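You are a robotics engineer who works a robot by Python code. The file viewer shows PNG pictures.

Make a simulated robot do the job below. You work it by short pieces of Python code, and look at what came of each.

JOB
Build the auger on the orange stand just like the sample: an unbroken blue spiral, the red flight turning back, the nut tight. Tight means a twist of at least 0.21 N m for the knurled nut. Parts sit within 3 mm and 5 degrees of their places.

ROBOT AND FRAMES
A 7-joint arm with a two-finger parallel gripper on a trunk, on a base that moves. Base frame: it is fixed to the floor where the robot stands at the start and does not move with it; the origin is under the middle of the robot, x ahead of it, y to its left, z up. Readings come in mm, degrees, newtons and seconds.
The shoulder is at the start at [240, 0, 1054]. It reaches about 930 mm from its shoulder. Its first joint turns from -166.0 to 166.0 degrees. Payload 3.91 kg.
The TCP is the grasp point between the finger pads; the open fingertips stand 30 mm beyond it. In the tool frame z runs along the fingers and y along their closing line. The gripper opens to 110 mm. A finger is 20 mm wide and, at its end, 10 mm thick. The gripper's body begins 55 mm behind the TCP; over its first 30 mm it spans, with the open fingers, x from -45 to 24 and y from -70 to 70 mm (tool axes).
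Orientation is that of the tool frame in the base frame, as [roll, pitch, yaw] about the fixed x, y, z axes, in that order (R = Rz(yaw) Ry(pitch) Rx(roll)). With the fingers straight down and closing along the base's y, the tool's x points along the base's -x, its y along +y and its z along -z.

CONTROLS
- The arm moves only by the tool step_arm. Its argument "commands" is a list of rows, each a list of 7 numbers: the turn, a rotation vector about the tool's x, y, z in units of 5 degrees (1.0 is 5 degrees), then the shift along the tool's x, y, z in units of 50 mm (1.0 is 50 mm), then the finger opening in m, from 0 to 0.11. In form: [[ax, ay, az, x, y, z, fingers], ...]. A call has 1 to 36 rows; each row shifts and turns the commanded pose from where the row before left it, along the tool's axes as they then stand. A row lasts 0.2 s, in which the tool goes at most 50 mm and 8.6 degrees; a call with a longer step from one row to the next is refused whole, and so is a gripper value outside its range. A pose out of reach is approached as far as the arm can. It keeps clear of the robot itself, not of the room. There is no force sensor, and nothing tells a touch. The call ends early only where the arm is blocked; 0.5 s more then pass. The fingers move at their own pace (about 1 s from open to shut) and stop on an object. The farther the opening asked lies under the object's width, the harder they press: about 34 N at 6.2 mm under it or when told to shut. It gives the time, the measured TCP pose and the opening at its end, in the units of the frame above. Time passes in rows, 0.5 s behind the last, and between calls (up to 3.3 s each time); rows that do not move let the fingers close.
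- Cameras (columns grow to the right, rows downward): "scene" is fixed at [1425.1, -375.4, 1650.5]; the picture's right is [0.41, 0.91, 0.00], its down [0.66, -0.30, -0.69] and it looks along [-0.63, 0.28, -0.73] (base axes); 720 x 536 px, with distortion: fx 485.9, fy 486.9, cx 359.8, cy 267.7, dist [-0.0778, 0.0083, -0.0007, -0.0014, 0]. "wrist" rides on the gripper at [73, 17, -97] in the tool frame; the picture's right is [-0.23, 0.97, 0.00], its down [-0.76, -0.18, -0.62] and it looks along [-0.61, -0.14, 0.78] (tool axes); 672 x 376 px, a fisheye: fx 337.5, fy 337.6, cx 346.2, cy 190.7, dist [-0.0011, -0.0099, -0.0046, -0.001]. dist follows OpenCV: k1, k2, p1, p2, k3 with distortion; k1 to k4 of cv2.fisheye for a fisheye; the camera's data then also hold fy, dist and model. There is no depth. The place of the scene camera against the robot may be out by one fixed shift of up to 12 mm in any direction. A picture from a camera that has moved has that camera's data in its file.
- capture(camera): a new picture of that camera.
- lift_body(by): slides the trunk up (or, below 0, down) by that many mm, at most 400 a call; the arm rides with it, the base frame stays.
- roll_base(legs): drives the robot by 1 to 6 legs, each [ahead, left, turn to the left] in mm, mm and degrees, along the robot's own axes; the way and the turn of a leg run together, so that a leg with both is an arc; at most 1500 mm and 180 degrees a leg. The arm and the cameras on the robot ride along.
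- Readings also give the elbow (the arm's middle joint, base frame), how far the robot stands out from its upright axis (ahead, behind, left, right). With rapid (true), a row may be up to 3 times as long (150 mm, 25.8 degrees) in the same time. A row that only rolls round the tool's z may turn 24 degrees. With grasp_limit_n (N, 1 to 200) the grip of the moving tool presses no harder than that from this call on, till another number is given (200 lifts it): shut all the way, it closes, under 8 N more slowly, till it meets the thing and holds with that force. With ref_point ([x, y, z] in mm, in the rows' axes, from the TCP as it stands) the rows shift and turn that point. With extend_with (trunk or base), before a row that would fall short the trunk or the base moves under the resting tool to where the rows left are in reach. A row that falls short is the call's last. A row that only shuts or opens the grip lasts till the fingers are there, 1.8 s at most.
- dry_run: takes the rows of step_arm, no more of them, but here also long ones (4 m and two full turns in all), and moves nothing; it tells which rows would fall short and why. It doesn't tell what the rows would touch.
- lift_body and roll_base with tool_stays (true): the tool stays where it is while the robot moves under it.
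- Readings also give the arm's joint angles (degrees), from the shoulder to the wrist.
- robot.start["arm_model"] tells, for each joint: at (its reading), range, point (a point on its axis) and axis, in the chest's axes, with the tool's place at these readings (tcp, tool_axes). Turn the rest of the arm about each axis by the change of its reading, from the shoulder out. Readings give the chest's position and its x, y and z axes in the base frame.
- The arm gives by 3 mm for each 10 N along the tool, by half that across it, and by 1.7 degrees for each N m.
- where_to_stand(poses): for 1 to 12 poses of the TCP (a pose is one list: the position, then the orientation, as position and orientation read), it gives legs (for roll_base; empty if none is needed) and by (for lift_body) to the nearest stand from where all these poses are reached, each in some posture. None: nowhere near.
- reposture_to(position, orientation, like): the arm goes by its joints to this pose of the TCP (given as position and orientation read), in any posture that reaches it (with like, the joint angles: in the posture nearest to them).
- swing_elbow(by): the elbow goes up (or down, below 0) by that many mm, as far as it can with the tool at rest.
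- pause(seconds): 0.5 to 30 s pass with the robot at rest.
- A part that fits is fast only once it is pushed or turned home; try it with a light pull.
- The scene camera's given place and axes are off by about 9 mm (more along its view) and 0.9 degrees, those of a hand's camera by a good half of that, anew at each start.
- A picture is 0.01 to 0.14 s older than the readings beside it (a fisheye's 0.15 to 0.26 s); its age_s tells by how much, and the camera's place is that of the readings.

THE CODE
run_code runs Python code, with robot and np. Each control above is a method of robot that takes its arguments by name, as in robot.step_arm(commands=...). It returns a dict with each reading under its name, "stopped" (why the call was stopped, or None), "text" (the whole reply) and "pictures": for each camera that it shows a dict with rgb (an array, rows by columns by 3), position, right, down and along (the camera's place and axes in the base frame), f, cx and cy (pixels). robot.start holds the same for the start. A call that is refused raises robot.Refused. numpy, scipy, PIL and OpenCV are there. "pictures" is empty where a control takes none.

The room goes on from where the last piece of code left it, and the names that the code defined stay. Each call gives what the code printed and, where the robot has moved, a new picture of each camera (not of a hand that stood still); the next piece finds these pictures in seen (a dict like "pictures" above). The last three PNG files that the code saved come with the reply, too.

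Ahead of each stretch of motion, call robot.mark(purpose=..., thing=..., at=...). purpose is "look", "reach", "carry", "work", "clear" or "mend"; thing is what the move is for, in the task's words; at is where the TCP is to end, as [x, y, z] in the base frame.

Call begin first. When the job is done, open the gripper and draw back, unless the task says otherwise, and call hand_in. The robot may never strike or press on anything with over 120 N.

Request:
begin()

```text
The code runs in /workdir/runs/start0.
clock: 0.0
position: [591.9, 223.5, 999.9]
orientation: [-180.0, 0.0, -179.9]
opening: 110.1
joint angles: [-88.5, 91.5, 67.4, 115.7, 78.3, 109.6, 150.5]
elbow: [282.4, 358.2, 1078.3]
trunk travel left (down, up): [-569.0, 113.0]
robot x, y, heading: [0.4, 0.4, -0.2]
stands out: [642.0, 340.0, 423.0, 340.0]
chest position: [140.1, -0.4, 1053.5]
chest axes: [[1.0, 0.0, 0.0], [0.0, 1.0, 0.0], [0.0, 0.0, 1.0]]
at 0 s; pictures: scene, wrist
```

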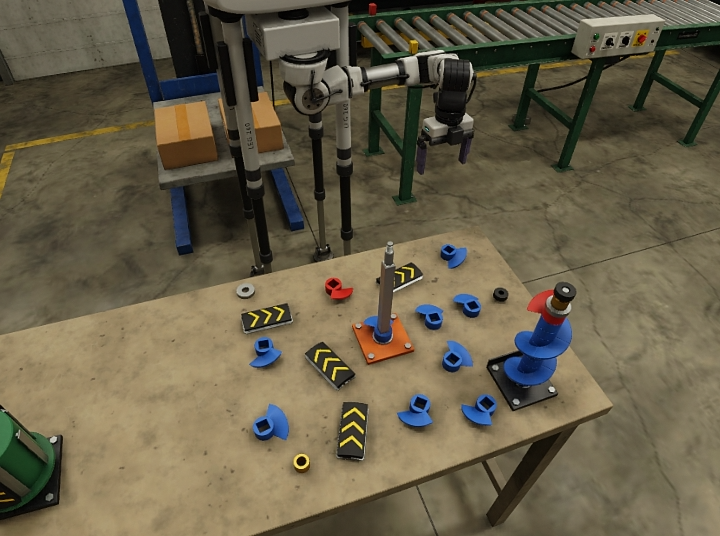

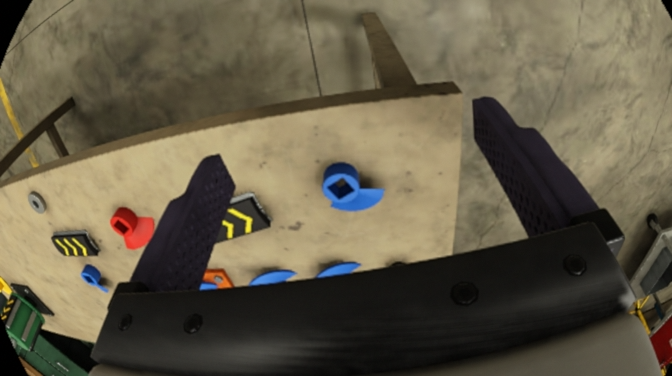

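```python
import cv2, os
from PIL import Image
print(os.getcwd())
S=robot.start
print({k:v for k,v in S.items() if k not in('pictures',)})
for c,p in S['pictures'].items():
    print(c,{k:v for k,v in p.items() if k!='rgb'})
def crop(p,box,s,name):
    im=Image.fromarray(p['rgb'] if isinstance(p,dict) else p).crop(box)
    im=im.resize((int(im.width*s),int(im.height*s)),Image.BICUBIC); im.save(name); return im
sc=S['pictures']['scene']
crop(sc,(470,270,600,420),7,'a.png')
crop(sc,(310,230,520,390),5,'b.png')
crop(sc,(220,260,520,490),4,'c.png')
```

```text
/workdir/runs/start0
{'stopped': None, 'text': 'clock: 0.0\nposition: [591.9, 223.5, 999.9]\norientation: [-180.0, 0.0, -179.9]\nopening: 110.1\njoint angles: [-88.5, 91.5, 67.4, 115.7, 78.3, 109.6, 150.5]\nelbow: [282.4, 358.2, 1078.3]\ntrunk travel left (down, up): [-569.0, 113.0]\nrobot x, y, heading: [0.4, 0.4, -0.2]\nstands out: [642.0, 340.0, 423.0, 340.0]\nchest position: [140.1, -0.4, 1053.5]\nchest axes: [[1.0, 0.0, 0.0], [0.0, 1.0, 0.0], [0.0, 0.0, 1.0]]', 'clock': 0.0, 'position': [591.9, 223.5, 999.9], 'orientation': [-180.0, 0.0, -179.9], 'opening': 110.1, 'joint angles': [-88.5, 91.5, 67.4, 115.7, 78.3, 109.6, 150.5], 'elbow': [282.4, 358.2, 1078.3], 'trunk travel left (down, up)': [-569.0, 113.0], 'robot x, y, heading': [0.4, 0.4, -0.2], 'stands out': [642.0, 340.0, 423.0, 340.0], 'chest position': [140.1, -0.4, 1053.5], 'chest axes': [[1.0, 0.0, 0.0], [0.0, 1.0, 0.0], [0.0, 0.0, 1.0]], 'arm_model': {'at': [-88.49, 91.52, 67.35, 115.66, 78.33, 109.59, 150.49], 'range': [[-164.0, 164.0], [-66.0, 124.0], [-147.0, 147.0], [2.0, 147.0], [-164.0, 164.0], [-115.0, 115.0], [-172.0, 172.0]], 'point': [[100.0, 0.0, 100.0], [100.0, 0.0, 0.0], [102.9, 107.9, 2.9], [142.0, 358.5, 23.1], [251.4, 336.3, 68.5], [452.1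, 222.8, 150.6], [452.1, 222.8, 80.6]], 'axis': [[0.0, 0.0, -1.0], [0.9997, -0.0264, 0.0], [0.0264, 0.9993, 0.0265], [0.3856, 0.0143, -0.9226], [0.8199, -0.4639, 0.3355], [0.4924, 0.8703, 0.0001], [0.0002, 0.0, -1.0]], 'slides': [False, False, False, False, False, False, False], 'tcp': [452.2, 222.8, -54.4], 'tool_axes': [[-1.0, -0.0001, -0.0002], [-0.0001, 1.0, 0.0], [0.0002, 0.0, -1.0]]}}
scene {'position': array([1425.1, -375.4, 1650.5]), 'right': array([0.4122, 0.9111, 0.    ]), 'down': array([ 0.6624, -0.2997, -0.6866]), 'along': array([-0.6255,  0.283 , -0.7271]), 'f': 485.9, 'cx': 359.8, 'cy': 267.7, 'fy': 486.9, 'dist': array([-0.0778,  0.0083, -0.0007, -0.0014,  0.    ]), 'model': 'radial', 'age_s': 0.047}
wrist {'position': array([ 519.4,  239.3, 1096.9]), 'right': array([ 2.283e-01,  9.736e-01, -3.000e-04]), 'down': array([ 0.7621, -0.1785,  0.6223]), 'along': array([ 0.6058, -0.1424, -0.7828]), 'f': 337.5, 'cx': 346.2, 'cy': 190.7, 'fy': 337.6, 'dist': array([-0.0011, -0.0099, -0.0046, -0.001 ]), 'model': 'fisheye', 'age_s': 0.168}
at 0 s; pictures: a.png, b.png, c.png
```

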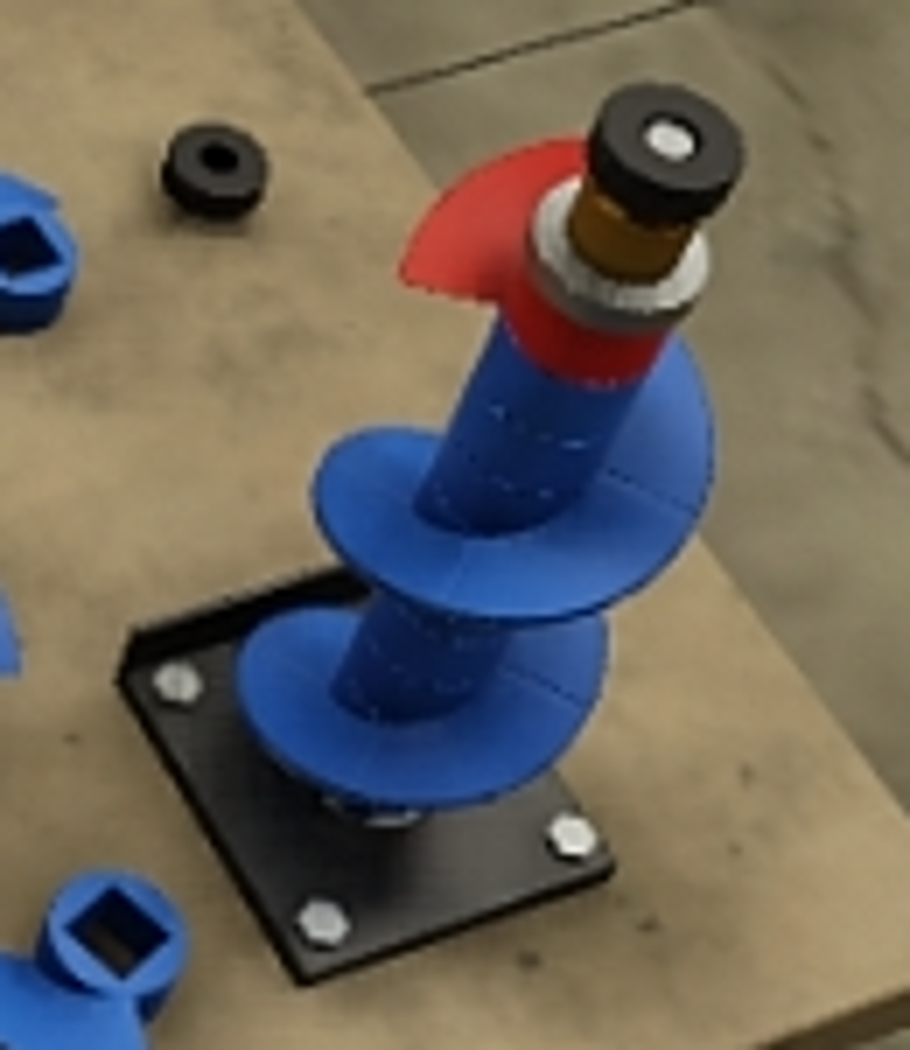

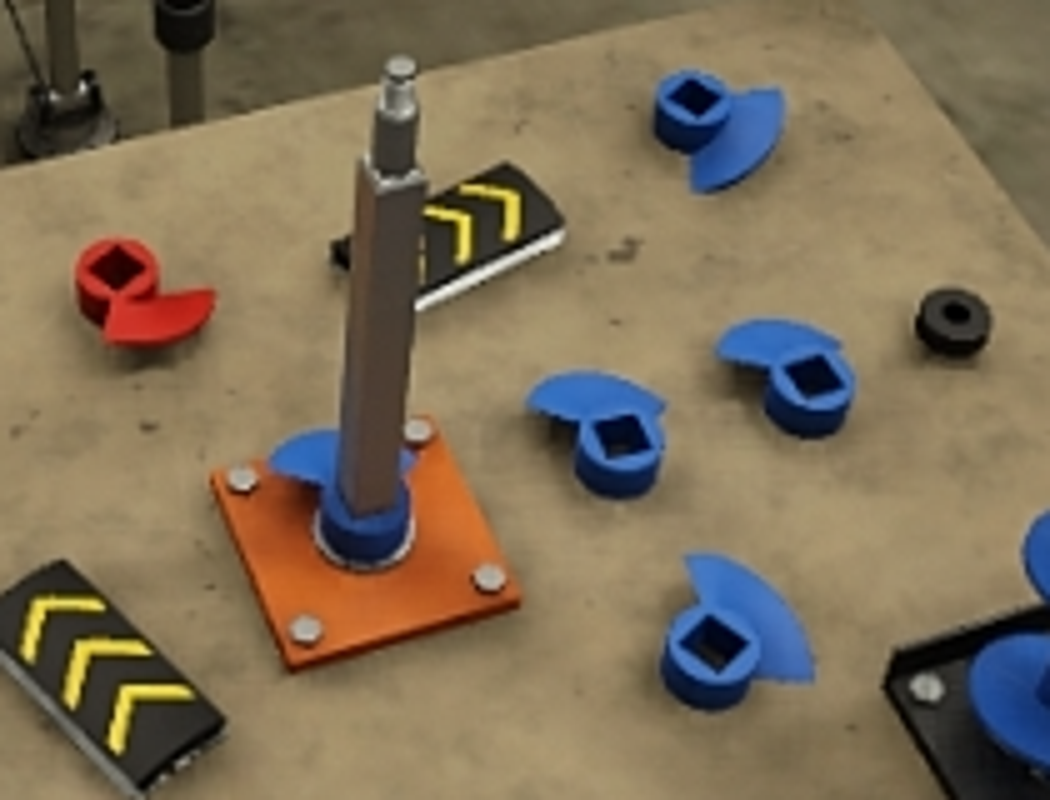

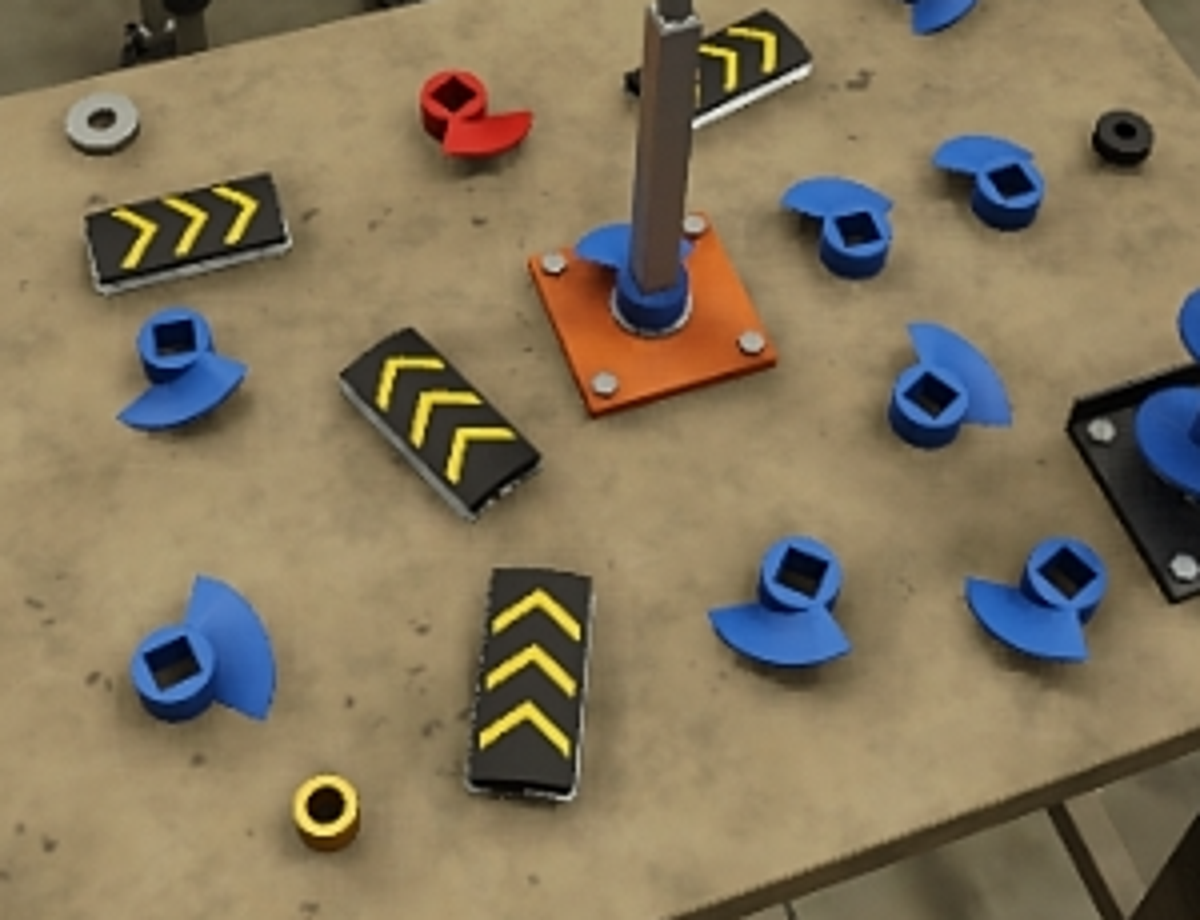

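```python
from scipy.spatial.transform import Rotation as Rot
from scipy.optimize import least_squares
def avgcap(cam,n=8):
    ps=[robot.capture(camera=cam) for i in range(n)]
    p=dict(ps[-1]['pictures'][cam]); st=np.stack([q['pictures'][cam]['rgb'].astype(float) for q in ps])
    p['std']=st.std(0).mean(); p['rgb']=st.mean(0).round().astype(np.uint8); p['f32']=st.mean(0)
    p['reading']={k:v for k,v in ps[-1].items() if k not in('pictures','text')}
    return p
sc0=avgcap('scene'); w0=avgcap('wrist')
print(sc0['std'],w0['std'],sc0['reading'])
def camR(p): return np.array([p['right'],p['down'],p['along']])
def proj(p,P):
    P=np.atleast_2d(np.asarray(P,float)); c=(P-p['position'])@camR(p).T
    d=p['dist']
    if p['model']=='fisheye':
        r=np.hypot(c[:,0],c[:,1]); th=np.arctan2(r,c[:,2])
        td=th*(1+d[0]*th**2+d[1]*th**4+d[2]*th**6+d[3]*th**8); s=td/np.maximum(r,1e-9)
        return np.c_[p['f']*c[:,0]*s+p['cx'],p['fy']*c[:,1]*s+p['cy']]
    x=c[:,0]/c[:,2]; y=c[:,1]/c[:,2]; r2=x*x+y*y
    k=1+d[0]*r2+d[1]*r2**2+d[4]*r2**3
    xd=x*k+2*d[2]*x*y+d[3]*(r2+2*x*x); yd=y*k+d[2]*(r2+2*y*y)+2*d[3]*x*y
    return np.c_[p['f']*xd+p['cx'],p['fy']*yd+p['cy']]
def ray(p,uv):
    uv=np.atleast_2d(np.asarray(uv,float)); K=np.array([[p['f'],0,p['cx']],[0,p['fy'],p['cy']],[0,0,1]])
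    if p['model']=='fisheye':
        x=(uv[:,0]-p['cx'])/p['f']; y=(uv[:,1]-p['cy'])/p['fy']; td=np.hypot(x,y); th=td.copy(); d=p['dist']
        for i in range(30): th=td/(1+d[0]*th**2+d[1]*th**4+d[2]*th**6+d[3]*th**8)
        s=np.sin(th)/np.maximum(td,1e-9); v=np.c_[x*s,y*s,np.cos(th)]
    else:
        n=cv2.undistortPoints(uv.reshape(-1,1,2),K,np.array(p['dist'])).reshape(-1,2); v=np.c_[n,np.ones(len(n))]
    v=v@camR(p); return v/np.linalg.norm(v,axis=1)[:,None]
def onz(p,uv,z):
    v=ray(p,uv); return p['position']+v*((z-p['position'][2])/v[:,2])[:,None]
def tri(obs):
    A=np.zeros((3,3));b=np.zeros(3)
    for p,uv in obs:
        v=ray(p,uv)[0]; M=np.eye(3)-np.outer(v,v); A+=M; b+=M@p['position']
    X=np.linalg.solve(A,b); return X,[ (proj(p,X)[0]-uv).round(1) for p,uv in obs]
from PIL import ImageDraw
def gcrop(p,box,s,name=None,pts=None,step=10,lines=None,gain=1):
    rgb=p['rgb'] if isinstance(p,dict) else p
    if gain!=1: rgb=(255*(rgb/255.)**(1/gain)).astype(np.uint8)
    im=Image.fromarray(rgb).crop(box); im=im.resize((int(im.width*s),int(im.height*s)),Image.BICUBIC)
    d=ImageDraw.Draw(im)
    T=lambda u,v:((u-box[0]+.5)*s,(v-box[1]+.5)*s)
    if step:
        for u in range(-(-box[0]//step)*step,box[2],step):
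            x=T(u,0)[0]; d.line([x,0,x,8],fill='yellow'); d.text((x+2,8),str(u),fill='yellow')
        for v in range(-(-box[1]//step)*step,box[3],step):
            y=T(0,v)[1]; d.line([0,y,8,y],fill='yellow'); d.text((10,y-4),str(v),fill='yellow')
    if pts is not None:
        for u,v in pts:
            x,y=T(u,v); d.ellipse([x-1.5,y-1.5,x+1.5,y+1.5],fill='lime')
    if lines is not None:
        for L in lines:
            d.line([T(u,v) for u,v in L],fill='lime',width=1)
    if name: im.save(name)
    return im
gcrop(w0,(0,140,420,320),3.5,'a.png',step=20)
gcrop(w0,(305,150,400,225),11,'b.png')
gcrop(sc0,(400,100,490,190),10,'c.png',gain=1.4)
```

```text
0.689289821684567 2.419105616759027 {'stopped': None, 'taken': ''}
at 0 s; pictures: a.png, b.png, c.png
```

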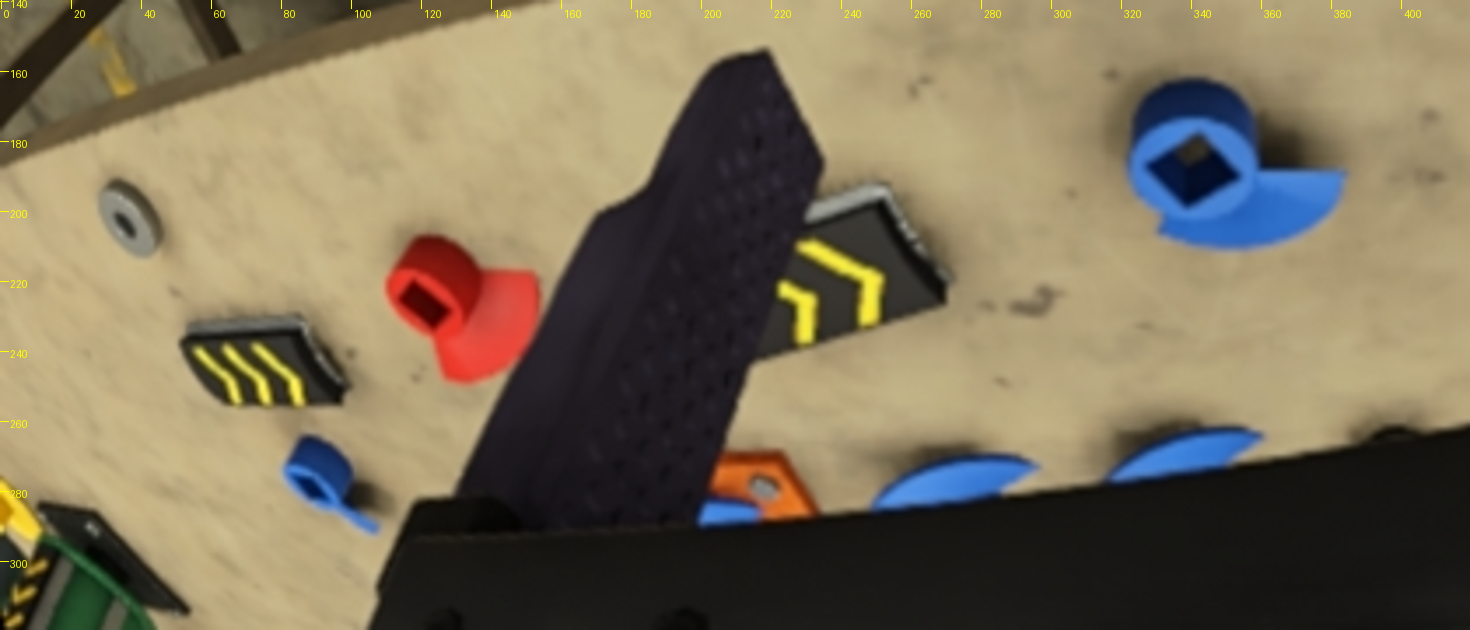

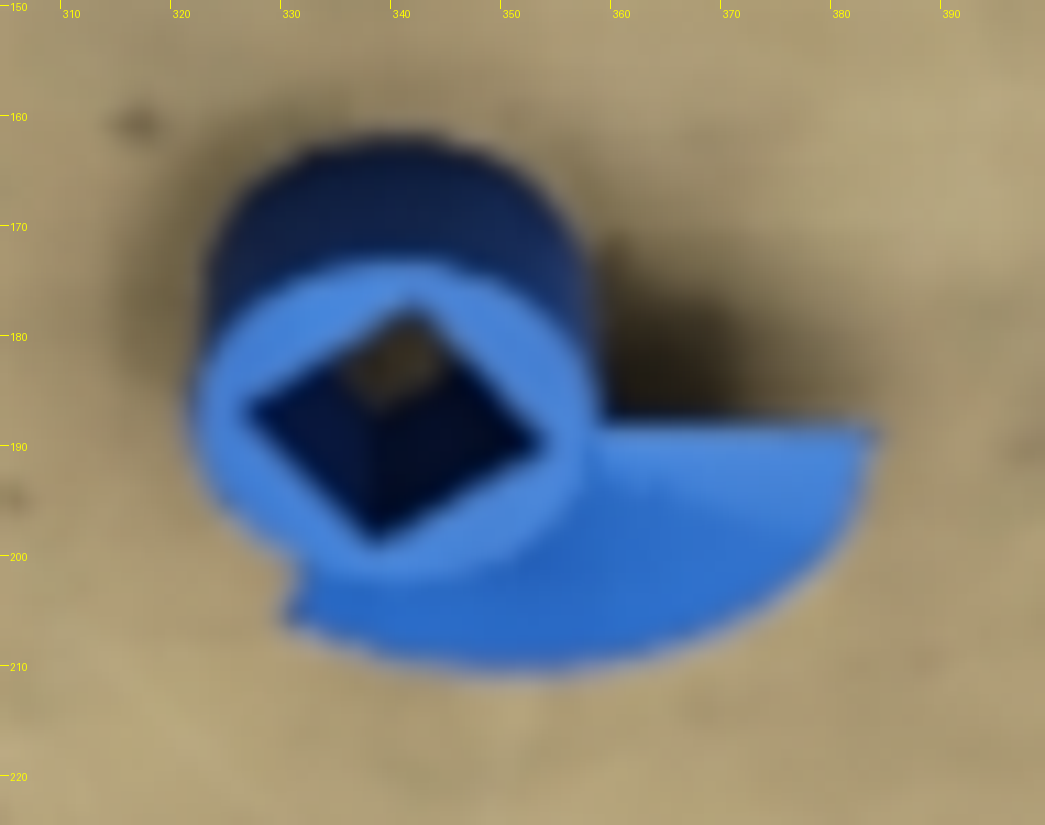

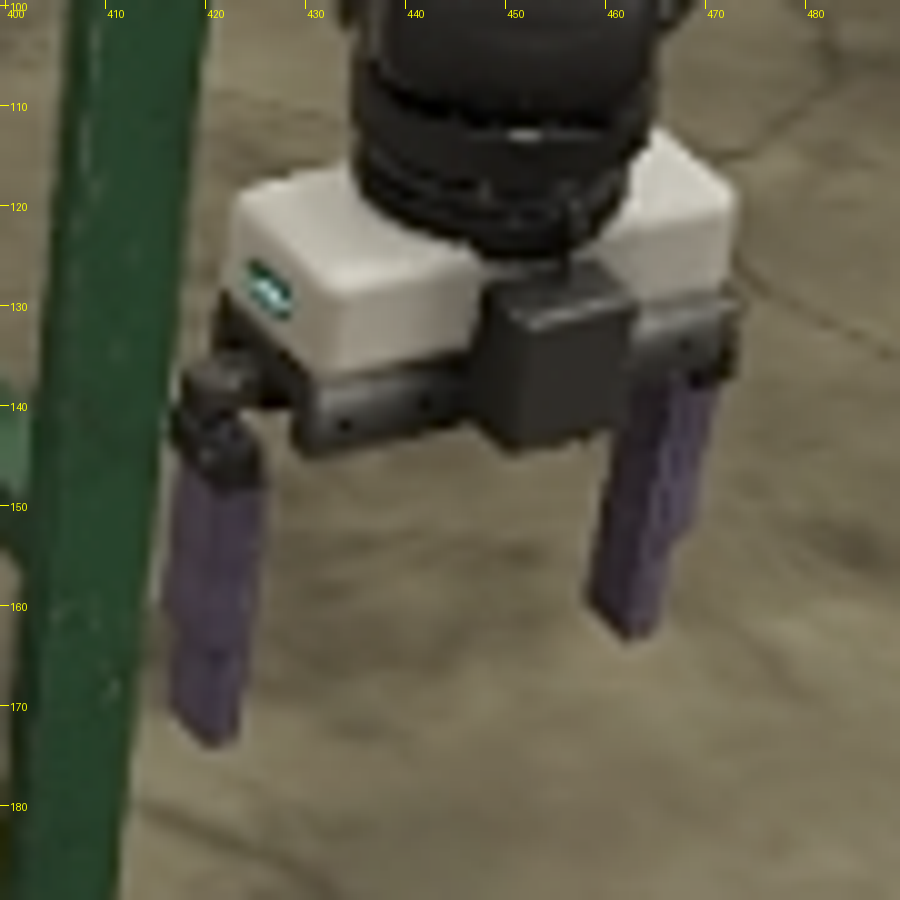

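```python
gcrop(sc0,(365,225,520,325),9,'a.png')
gcrop(sc0,(225,270,365,380),9,'b.png')
gcrop(sc0,(345,235,425,370),9,'c.png')
```

```text
at 0 s; pictures: a.png, b.png, c.png
```

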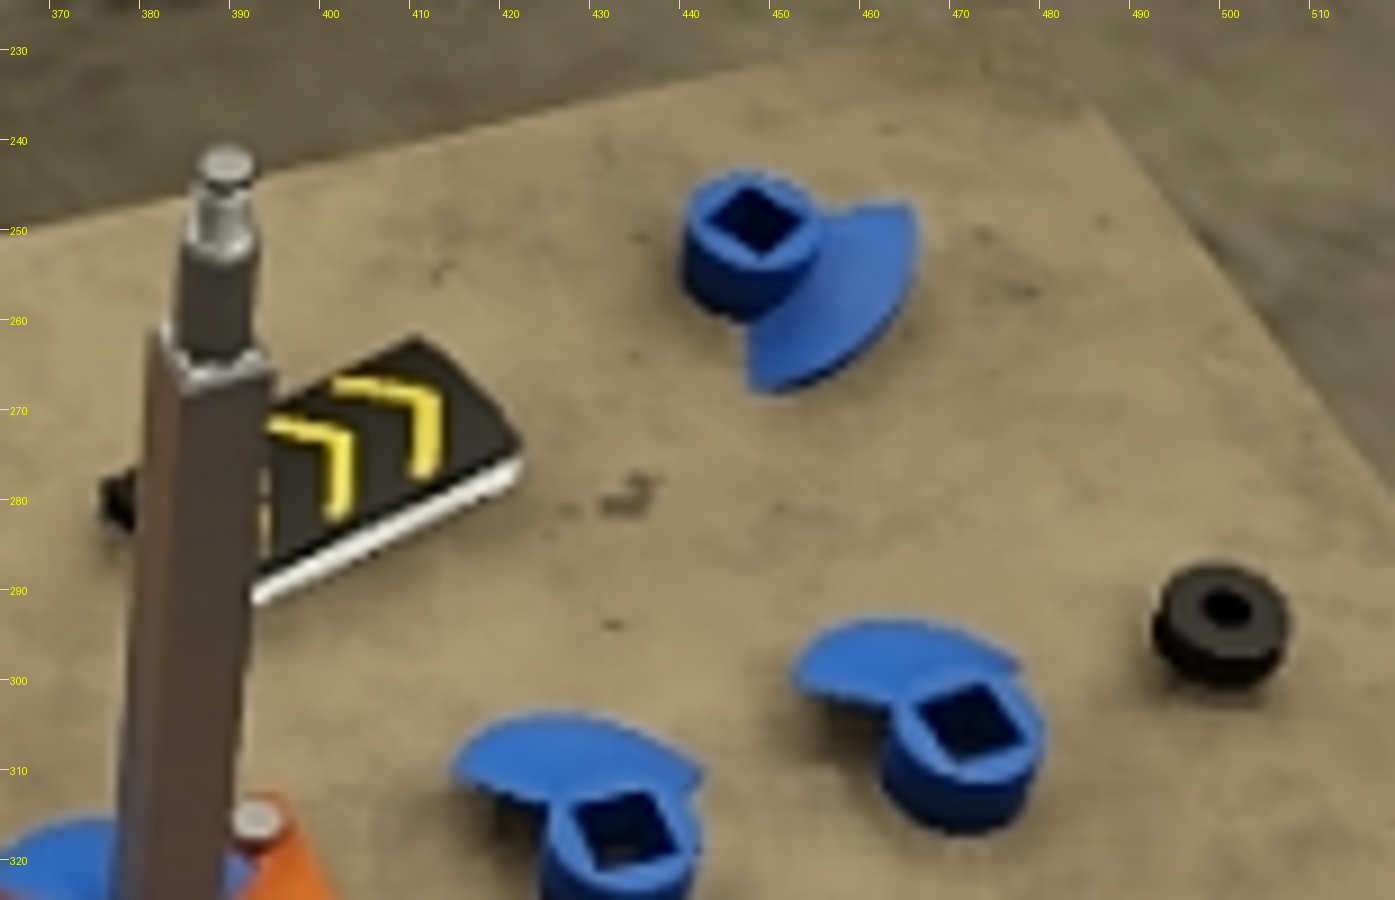

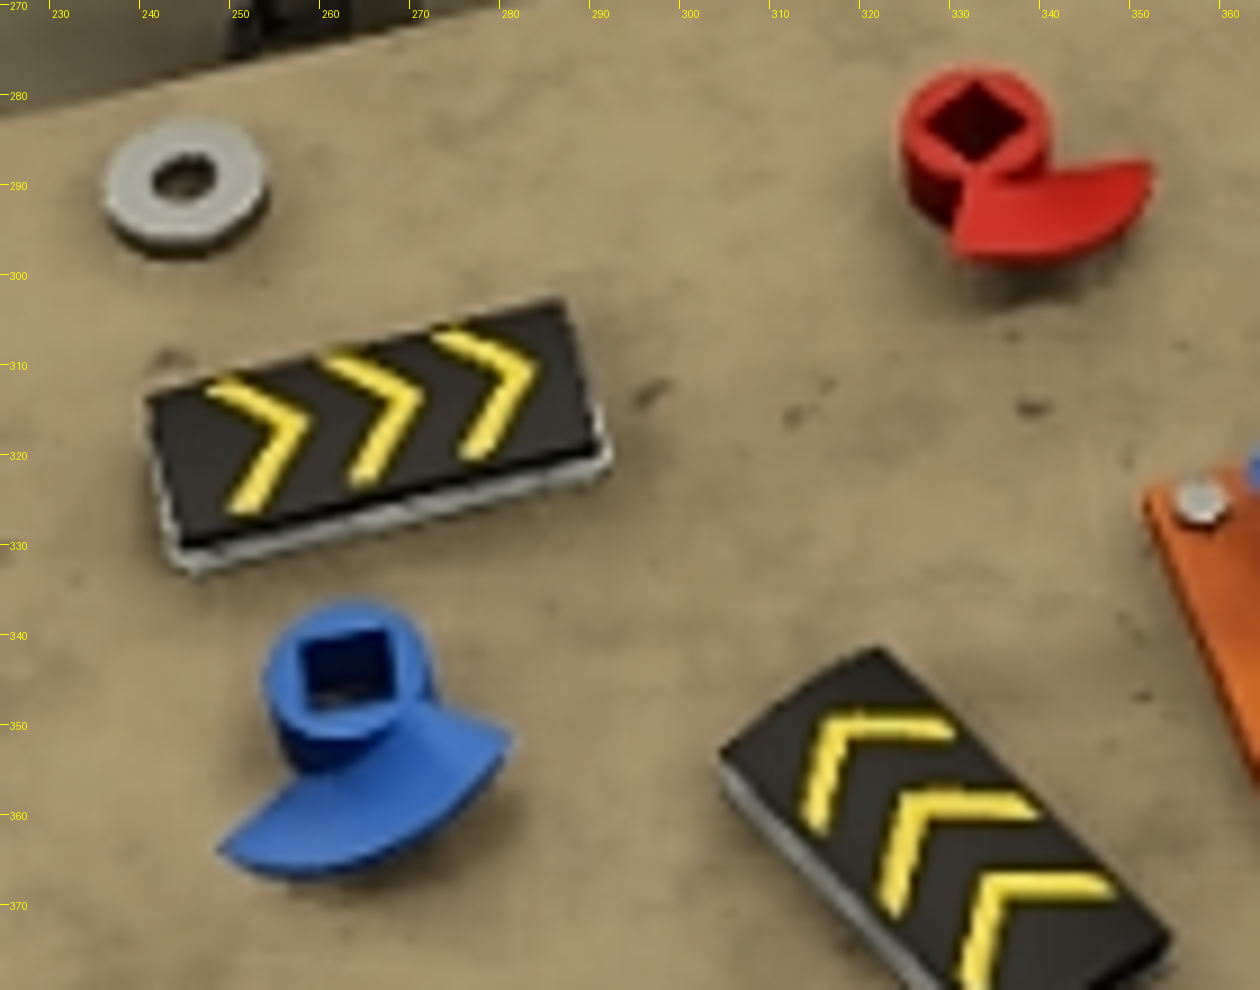

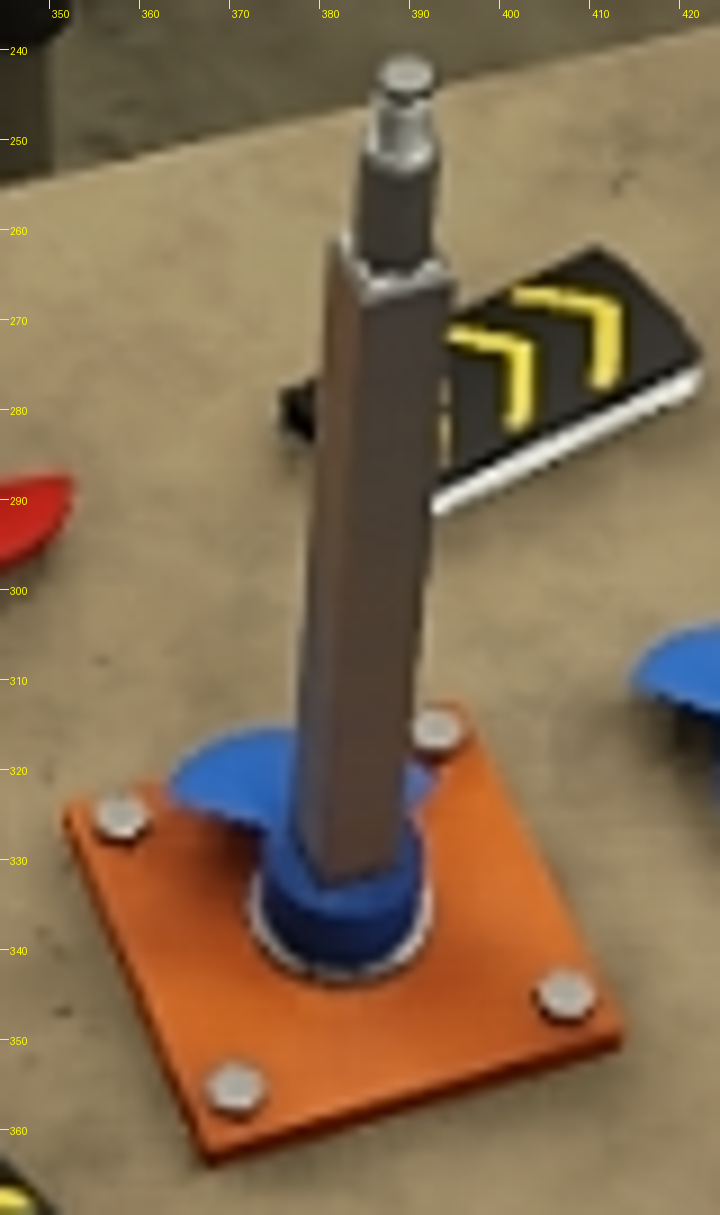

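```python
pairs={'b1top':((448,248.6),(340.2,188)),'redtop':((332.9,283),(120.3,226.3)),'washer':((245,289),(35.4,203.5)),
'b2top':((263,343.7),(88.3,278.8)),'bolt':((393,315.4),(218,278.8)),'spot':((434,280),(295,226)),'spot2':((432.7,293.8),(285.6,248.5)),
'chev':((413,268.5),(251,218)),'b1tipLow':((448,267.5),(330.5,206)),'b1tipHi':((465.7,247.3),(384.3,188.4))}
for k,(a,b) in pairs.items():
    X,r=tri([(sc0,np.array(a)),(w0,np.array(b))]); print(k,X.round(1),r)
print(proj(sc0,[[591.9,223.5-60,970],[591.9,223.5+60,970]]))
print(proj(w0,[[581.9,223.5-55,970],[601.9,223.5-55,970],[581.9,223.5+55,970],[601.9,223.5+55,970]]))
gcrop(sc0,(480,275,590,415),8,'a.png',gain=1.5)
gcrop(sc0,(390,330,510,440),9,'b.png')
gcrop(sc0,(240,395,330,485),10,'c.png')
```

```text
b1top [734.3 179.7 810.6] [array([ 1., -0.]), array([-2.2, -0.7])]
redtop [ 725.4 -129.1  819.1] [array([-1.1, -0.6]), array([1.9, 0.3])]
washer [ 651.1 -317.   810.3] [array([-1. , -0.9]), array([1.6, 0.1])]
b2top [ 825.4 -322.9  823.6] [array([-0.5, -0.3]), array([0.6, 0. ])]
bolt [862.3 -40.6 809.9] [array([0.3, 0.1]), array([-0.4, -0.1])]
spot [796.1 105.2 791.1] [array([0.8, 0.1]), array([-1.4, -0.5])]
spot2 [833.1  79.3 792.8] [array([0.6, 0.1]), array([-1. , -0.3])]
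chev [756.3  66.2 809.6] [array([0., 0.]), array([-0.1, -0. ])]
b1tipLow [774.1 158.  790.3] [array([ 0.8, -0. ]), array([-1.6, -0.5])]
b1tipHi [746.7 225.2 808.6] [array([ 1.3, -0.2]), array([-2.9, -1. ])]
[[420.82563339 165.5771044 ]
 [462.70353522 154.32958655]]
[[226.9491403  149.86177543]
 [243.53606486 183.60421391]
 [471.09306365  99.42651864]
 [472.68535322 139.47277352]]
at 0 s; pictures: a.png, b.png, c.png
```

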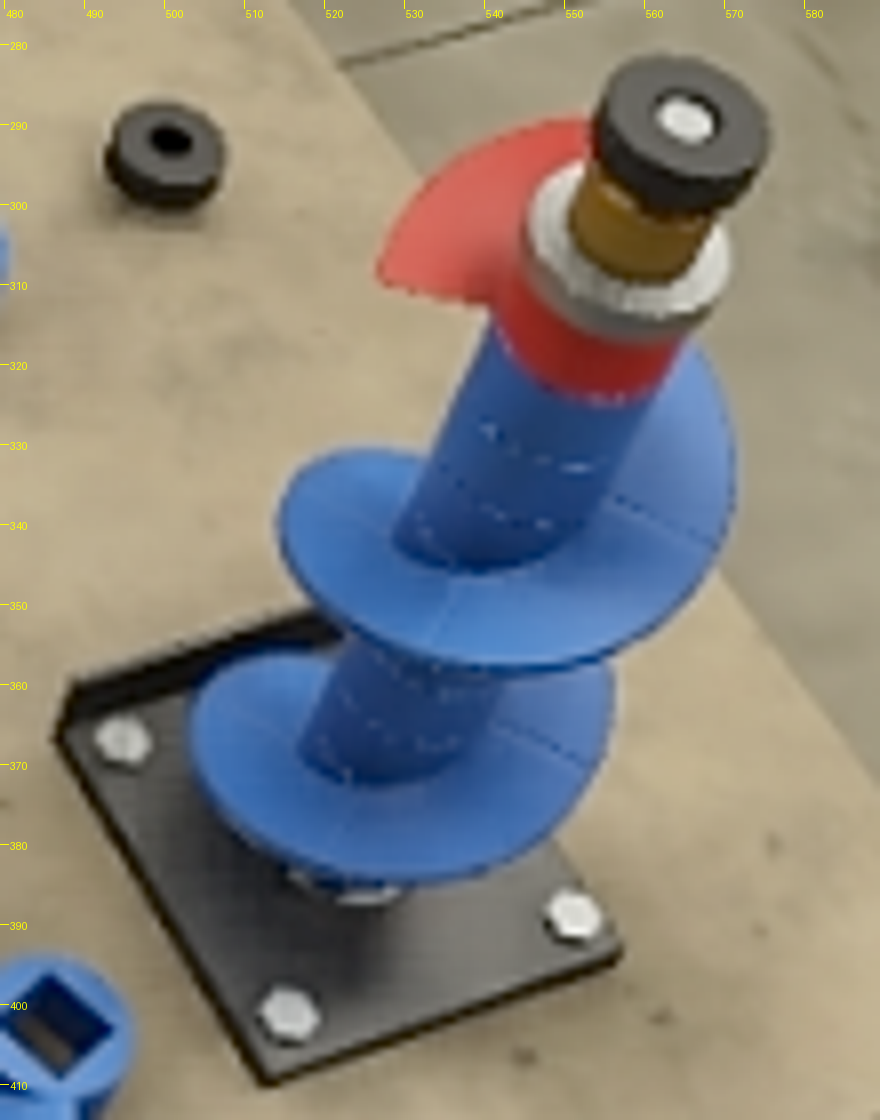

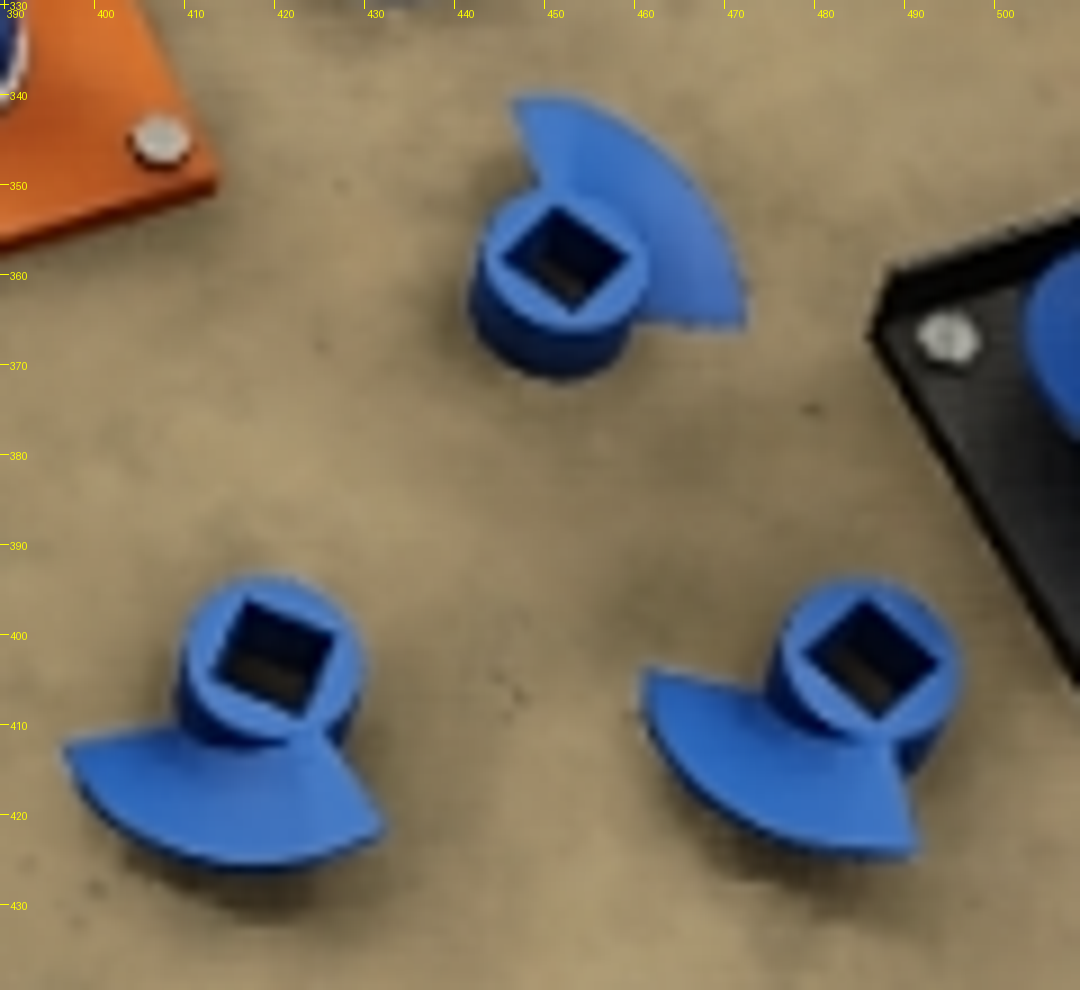

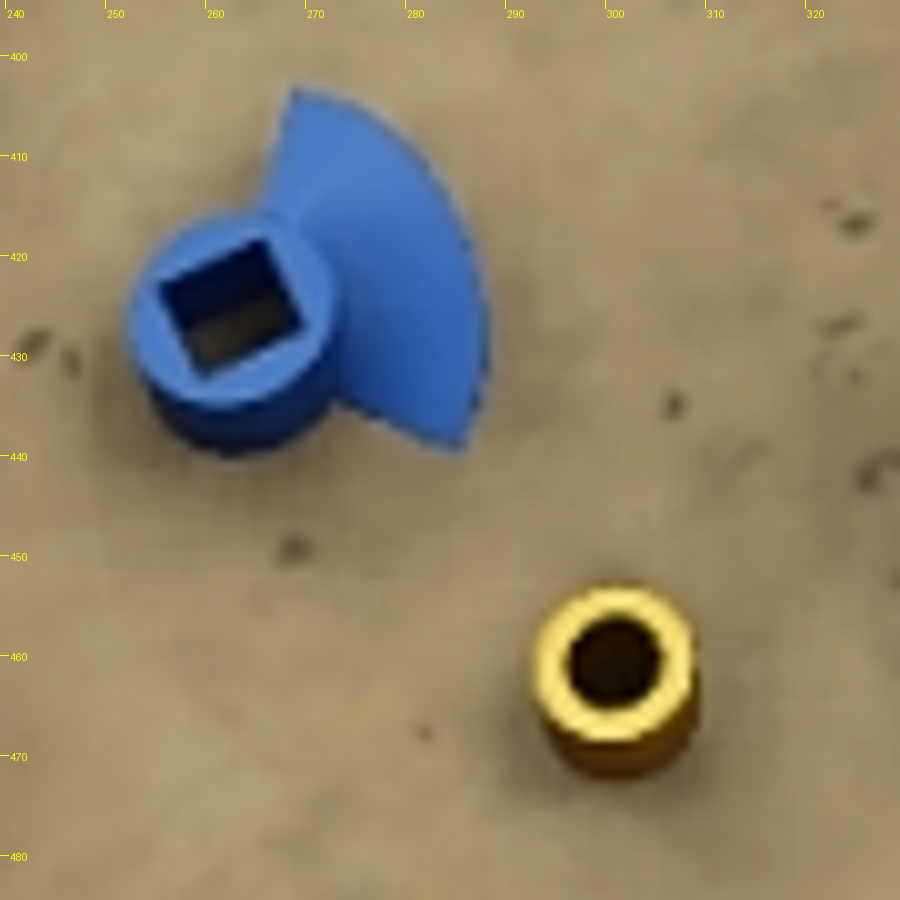

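```python
zt=795
P={'b1':((448,248.6),(465.7,247.3),(448,267.5)),'b2':((263,343.7),(281.3,351.3),(248.7,364)),'b3':((433.7,316.6),(414.5,310),(442.8,310)),
'b4':((472,304.5),(452.5,299.5),(477.8,298.5)),'b5':((452.3,358),(446.5,340.7),(472.5,365.7)),'b6':((420,402.5),(432.3,421.7),(396.5,412.5)),
'b7':((486.3,402.6),(491.5,424.3),(461,403.8)),'b8':((262.6,425.2),(268.7,403),(285.7,439.7)),'red':((332.9,283),(330.3,298),(352.5,287.7))}
for k,(c,h,l) in P.items():
    C=onz(sc0,c,zt+22)[0];H=onz(sc0,h,zt+22)[0]-C;L=onz(sc0,l,zt+2)[0]-C
    print(k,C.round(0),'hi',np.hypot(*H[:2]).round(1),np.degrees(np.arctan2(H[1],H[0])).round(0),'lo',np.hypot(*L[:2]).round(1),np.degrees(np.arctan2(L[1],L[0])).round(0))
for k,uv,z in [('washer',(245,289),7),('brass',(301,460.7),22),('nut',(500.5,292.3),16)]: print(k,onz(sc0,uv,zt+z).round(0))
b=onz(sc0,[(357.8,325),(393,315.4),(407.3,345),(370.7,355.2)],zt+13);print(b.round(1),b.mean(0))
b2=onz(sc0,[(495,366.8),(515.6,401.2),(551.3,388.8)],zt+13);print(b2.round(1),(b2[0]+b2[2])/2)
def zat(p,uv,xy):
    v=ray(p,uv)[0]; t=((np.array(xy)-p['position'][:2])@v[:2])/(v[:2]@v[:2]); return p['position']+t*v
for uv in [(389.5,242.7),(389,250.5),(387.7,263.5),(382.8,329)]: print(uv,zat(sc0,uv,b.mean(0)[:2]).round(1))
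for uv in [(565.3,289.3),(558.3,303.5)]: print(uv,zat(sc0,uv,((b2[0]+b2[2])/2)[:2]).round(1))
print('table',onz(sc0,[(476,227),(612,406),(0,335),(240,536)],zt).round(0))
print('plates',onz(sc0,[(241,314),(287,303),(291,320),(244,330),(304,353),(322,341),(354,373),(338,388),(343,402),(368,404),(365,459),(337,457),(376,279),(411,262),(422,274)],zt+14).round(0))
gcrop(sc0,(190,0,500,290),4,'a.png',step=20,gain=1.5)
```

```text
b1 [739. 173. 817.] hi 44.8 72.0 lo 45.0 -28.0
b2 [ 822. -322.  817.] hi 43.9 41.0 lo 45.6 -61.0
b3 [906.  35. 817.] hi 44.2 -139.0 lo 42.8 118.0
b4 [912. 129. 817.] hi 44.0 -134.0 lo 40.4 122.0
b5 [1013.   16.  817.] hi 42.8 165.0 lo 44.1 58.0
b6 [1072.  -91.  817.] hi 43.5 2.0 lo 44.8 -101.0
b7 [1125.   23.  817.] hi 43.9 -21.0 lo 44.7 -125.0
b8 [ 994. -375.  817.] hi 45.0 148.0 lo 45.7 42.0
red [ 727. -127.  817.] hi 44.8 -30.0 lo 44.8 70.0
washer [[ 647. -315.  802.]]
brass [[1085. -333.  817.]]
nut [[906. 212. 811.]]
[[ 852.5 -121.   808. ]
 [ 860.6  -40.3  808. ]
 [ 942.1  -48.4  808. ]
 [ 933.2 -128.3  808. ]] [897.10672382 -84.52976809 808.        ]
[[1063.    88.   808. ]
 [1143.8   80.   808. ]
 [1152.3  160.4  808. ]] [1107.62753485  124.2353771   808.        ]
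(389.5, 242.7) [ 898.8  -81.6 1076.4]
(389, 250.5) [ 898.7  -81.6 1057.8]
(387.7, 263.5) [ 898.3  -82.4 1025.2]
(382.8, 329) [897.4 -84.  828.5]
(565.3, 289.3) [1108.5  124.8 1076.9]
(558.3, 303.5) [1108.1  124.5 1041.1]
table [[ 681.  299.  795.]
 [1231.  254.  795.]
 [ 547. -856.  795.]
 [1154. -466.  795.]]
plates [[ 721. -343.  809.]
 [ 733. -241.  809.]
 [ 781. -248.  809.]
 [ 766. -348.  809.]
 [ 873. -251.  809.]
 [ 860. -206.  809.]
 [ 958. -177.  809.]
 [ 976. -218.  809.]
 [1007. -221.  809.]
 [1030. -180.  809.]
 [1125. -229.  809.]
 [1101. -273.  809.]
 [ 750.  -28.  809.]
 [ 735.   72.  809.]
 [ 780.   77.  809.]]
at 0 s; pictures: a.png
```

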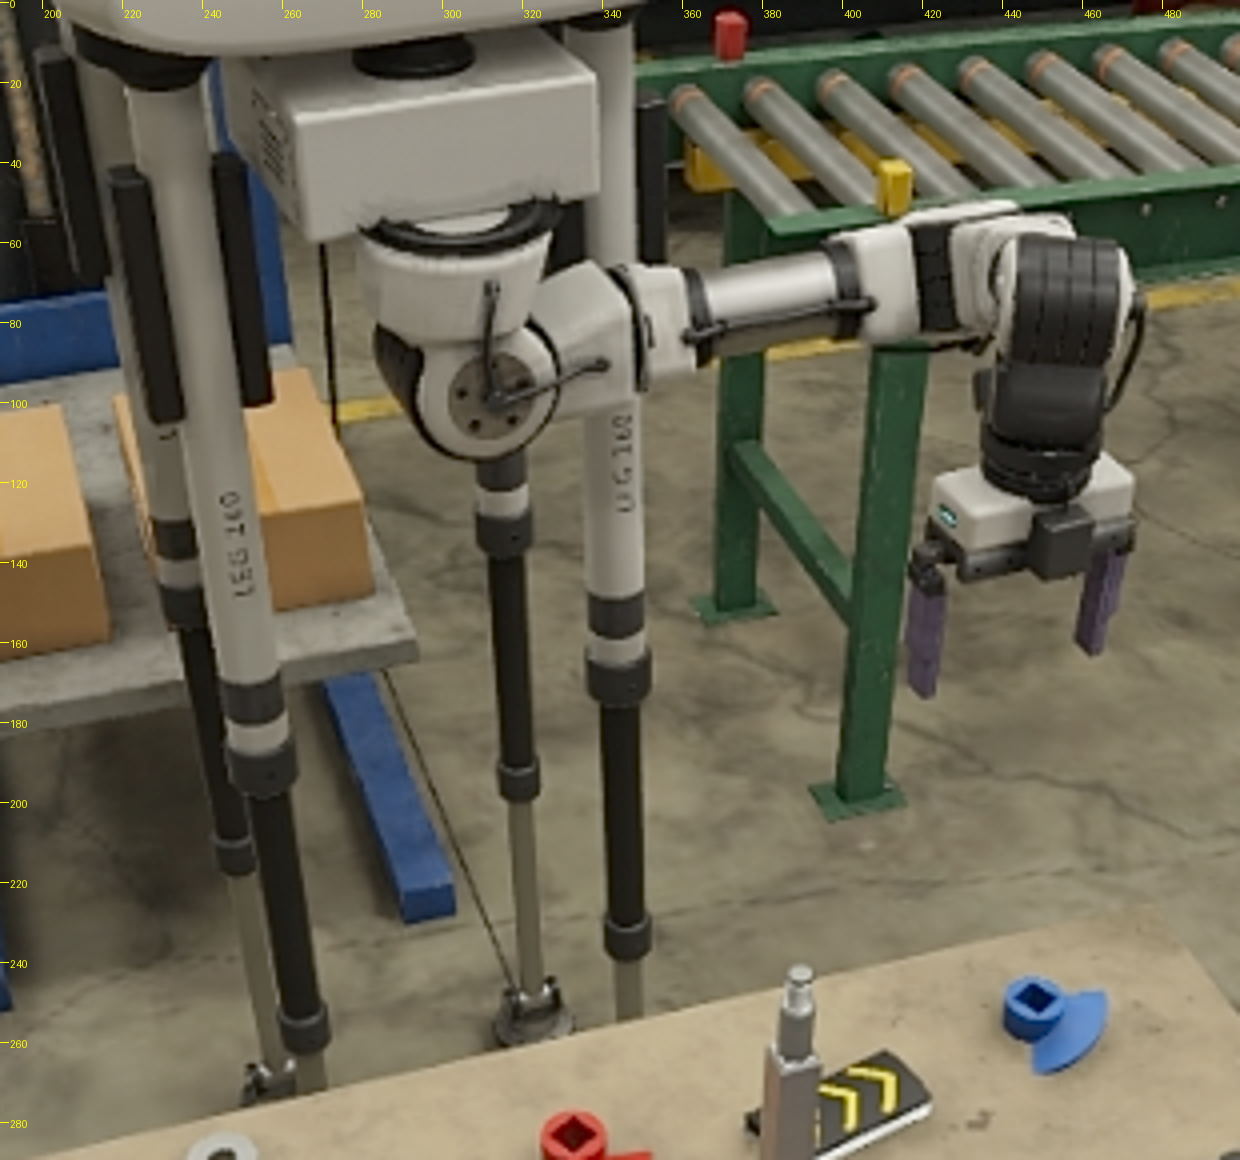

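```python
def circ(c,r,z,a0=0,a1=360,n=60):
    a=np.radians(np.linspace(a0,a1,n)); return np.c_[c[0]+r*np.cos(a),c[1]+r*np.sin(a),np.zeros(n)+z]
sm=np.array([1108.,124.5]); st=np.array([897.5,-83.5])
# sample: heights of seams from outer blade points
for nm,uv in [('seam L1',(504,361.5)),('seam F1',(519,383)),('seam R1',(553,370.3)),('seam L2',(517,333.5)),('seam F2',(530.5,356)),('seam R2',(568.7,342.5)),('red tip',(526.5,309))]:
    v=ray(sc0,uv)[0]; o=sc0['position']; a=v[:2]@v[:2]; bq=2*v[:2]@(o[:2]-sm); c=(o[:2]-sm)@(o[:2]-sm)-44.5**2
    D=max(bq*bq-4*a*c,0)
    out=[]
    for sgn in(-1,1):
        X=o+v*(-bq+sgn*np.sqrt(D))/(2*a); out.append((round(X[2],1),round(np.degrees(np.arctan2(X[1]-sm[1],X[0]-sm[0])))))
    print(nm,out)
z0=807;h=22.0;b0=174
L=[]
for k in range(8):
    a=b0+90*k; L.append(proj(sc0,circ(sm,44.5,np.linspace(z0+k*h,z0+(k+1)*h,60),a-45,a+45)))
    L.append(proj(sc0,circ(sm,19,z0+(k+1)*h,-60,90)))
L.append(proj(sc0,circ(sm,44.5,np.linspace(z0+9*h,z0+8*h,60),b0-45,b0+45)))
L.append(proj(sc0,circ(sm,19,z0+9*h)))
gcrop(sc0,(480,275,590,415),8,'a.png',gain=1.5,lines=L)
```

```text
seam L1 [(np.float64(833.7), -143), (np.float64(833.7), -143)]
seam F1 [(np.float64(850.2), -61), (np.float64(720.4), 126)]
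seam R1 [(np.float64(895.4), 10), (np.float64(858.3), 47)]
seam L2 [(np.float64(944.6), -127), (np.float64(914.1), -160)]
seam F2 [(np.float64(939.8), -63), (np.float64(825.0), 129)]
seam R2 [(np.float64(981.2), 12), (np.float64(952.9), 44)]
red tip [(np.float64(1012.0), -130), (np.float64(989.2), -157)]
at 0 s; pictures: a.png
```

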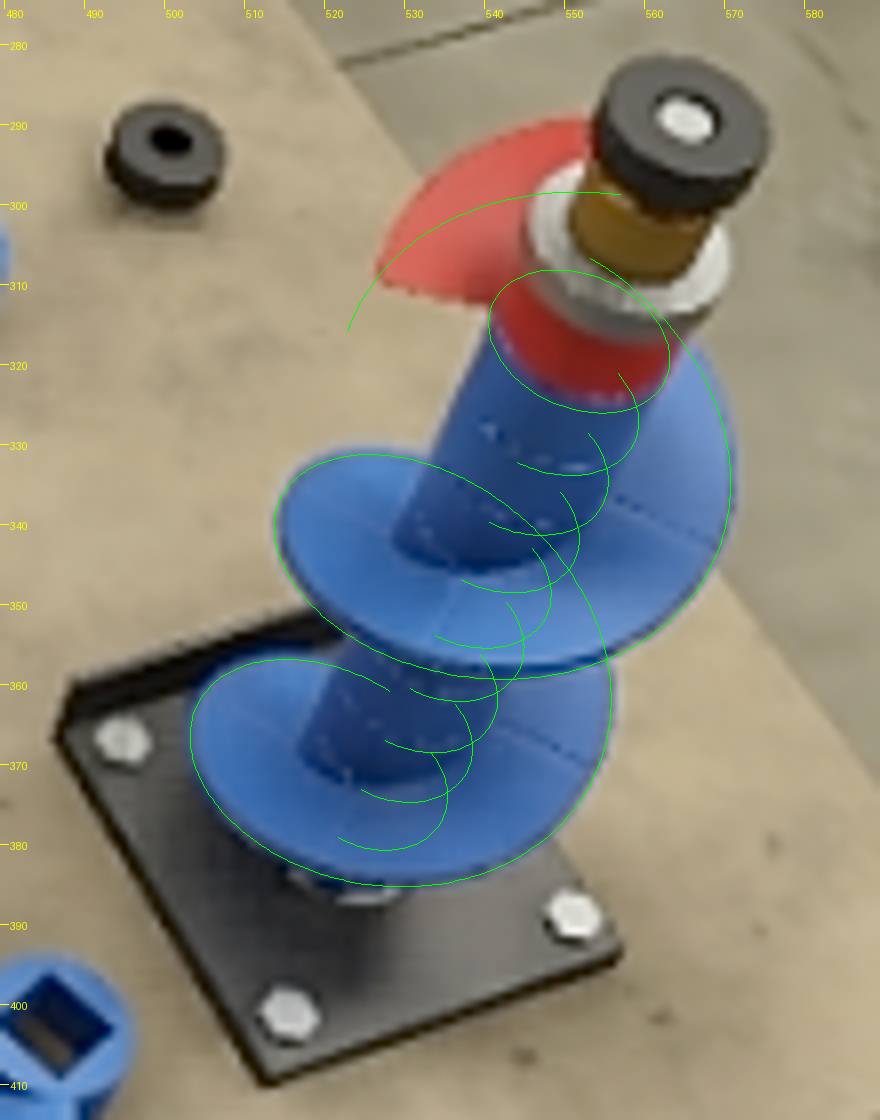

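```python
L=[]
z0=808.5
for k in range(9):
    a=b0+90*k; L.append(proj(sc0,circ(sm,44.5,np.linspace(z0+k*h,z0+(k+1)*h,60),a-45,a+45)))
L.append(proj(sc0,circ(sm,44.5,np.linspace(z0+10*h,z0+9*h,60),b0-45,b0+45)))
L.append(proj(sc0,circ(sm,19,z0+10*h,-100,90)));L.append(proj(sc0,circ(sm,19,z0+9*h,-100,90)))
L.append(proj(sc0,circ(st,44.5,np.linspace(z0,z0+h,60),b0-50,b0+50)))
a=gcrop(sc0,(480,275,590,415),7,gain=1.5,lines=L); b=gcrop(sc0,(345,275,425,415),7,lines=L)
im=Image.new('RGB',(a.width+b.width,a.height)); im.paste(a,(0,0)); im.paste(b,(a.width,0)); im.save('a.png')
AM=S['arm_model']; q0=np.array(AM['at']); AX=np.array(AM['axis']); AX/=np.linalg.norm(AX,axis=1)[:,None]; PT=np.array(AM['point']); RNG=np.array(AM['range'])
def fk(q,full=False):
    R=np.eye(3); t=np.zeros(3); pts=[];axs=[]
    for i in range(7):
        pts.append(R@PT[i]+t); axs.append(R@AX[i])
        Ri=Rot.from_rotvec(AX[i]*np.radians(q[i]-q0[i])).as_matrix()
        t=t+R@(PT[i]-Ri@PT[i]); R=R@Ri
    p=R@np.array(AM['tcp'])+t; Rt=R@np.array(AM['tool_axes']).T
    return (p,Rt,np.array(pts),np.array(axs)) if full else (p,Rt)
print(fk(np.zeros(7),True))
r=robot.dry_run(commands=[[0,0,0,-2,0,0,0.11],[0,0,-18,0,0,0,0.11]]); print(r)
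```

```text
(array([ 1.00019880e+02, -7.91733688e-02, -9.24948999e+02]), array([[-1.00000001e+00,  1.95230871e-04,  3.65358130e-05],
       [ 1.95232508e-04,  9.99999985e-01,  4.46542118e-05],
       [-3.65270946e-05,  4.46813433e-05, -1.00000002e+00]]), array([[ 1.00000000e+02,  0.00000000e+00,  1.00000000e+02],
       [ 1.00000000e+02,  0.00000000e+00,  0.00000000e+00],
       [ 1.00035800e+02, -5.05692402e-02, -1.07977897e+02],
       [ 1.35202587e+02, -7.47298666e-02, -3.59970965e+02],
       [ 9.99160714e+01, -5.19120025e-02, -4.75197791e+02],
       [ 9.99272047e+01, -9.51983897e-02, -7.19948987e+02],
       [ 9.99419480e+01, -8.51801360e-02, -7.89948984e+02]]), array([[ 0.00000000e+00,  0.00000000e+00, -1.00000000e+00],
       [-4.73144677e-05, -9.99999999e-01,  0.00000000e+00],
       [-2.58985673e-05, -1.05582638e-05, -1.00000000e+00],
       [-7.83266278e-05, -9.99999997e-01, -1.03688463e-05],
       [-1.54330046e-05,  2.29995369e-05, -1.00000000e+00],
       [-1.27627575e-04, -9.99999991e-01, -4.31387823e-05],
       [ 3.65358123e-05,  4.46542109e-05, -9.99999998e-01]]))
{'stopped': None, 'text': 'every row is in reach', 'every row is in reach': '', 'pictures': {}}
at 0 s; pictures: scene, wrist, a.png
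```

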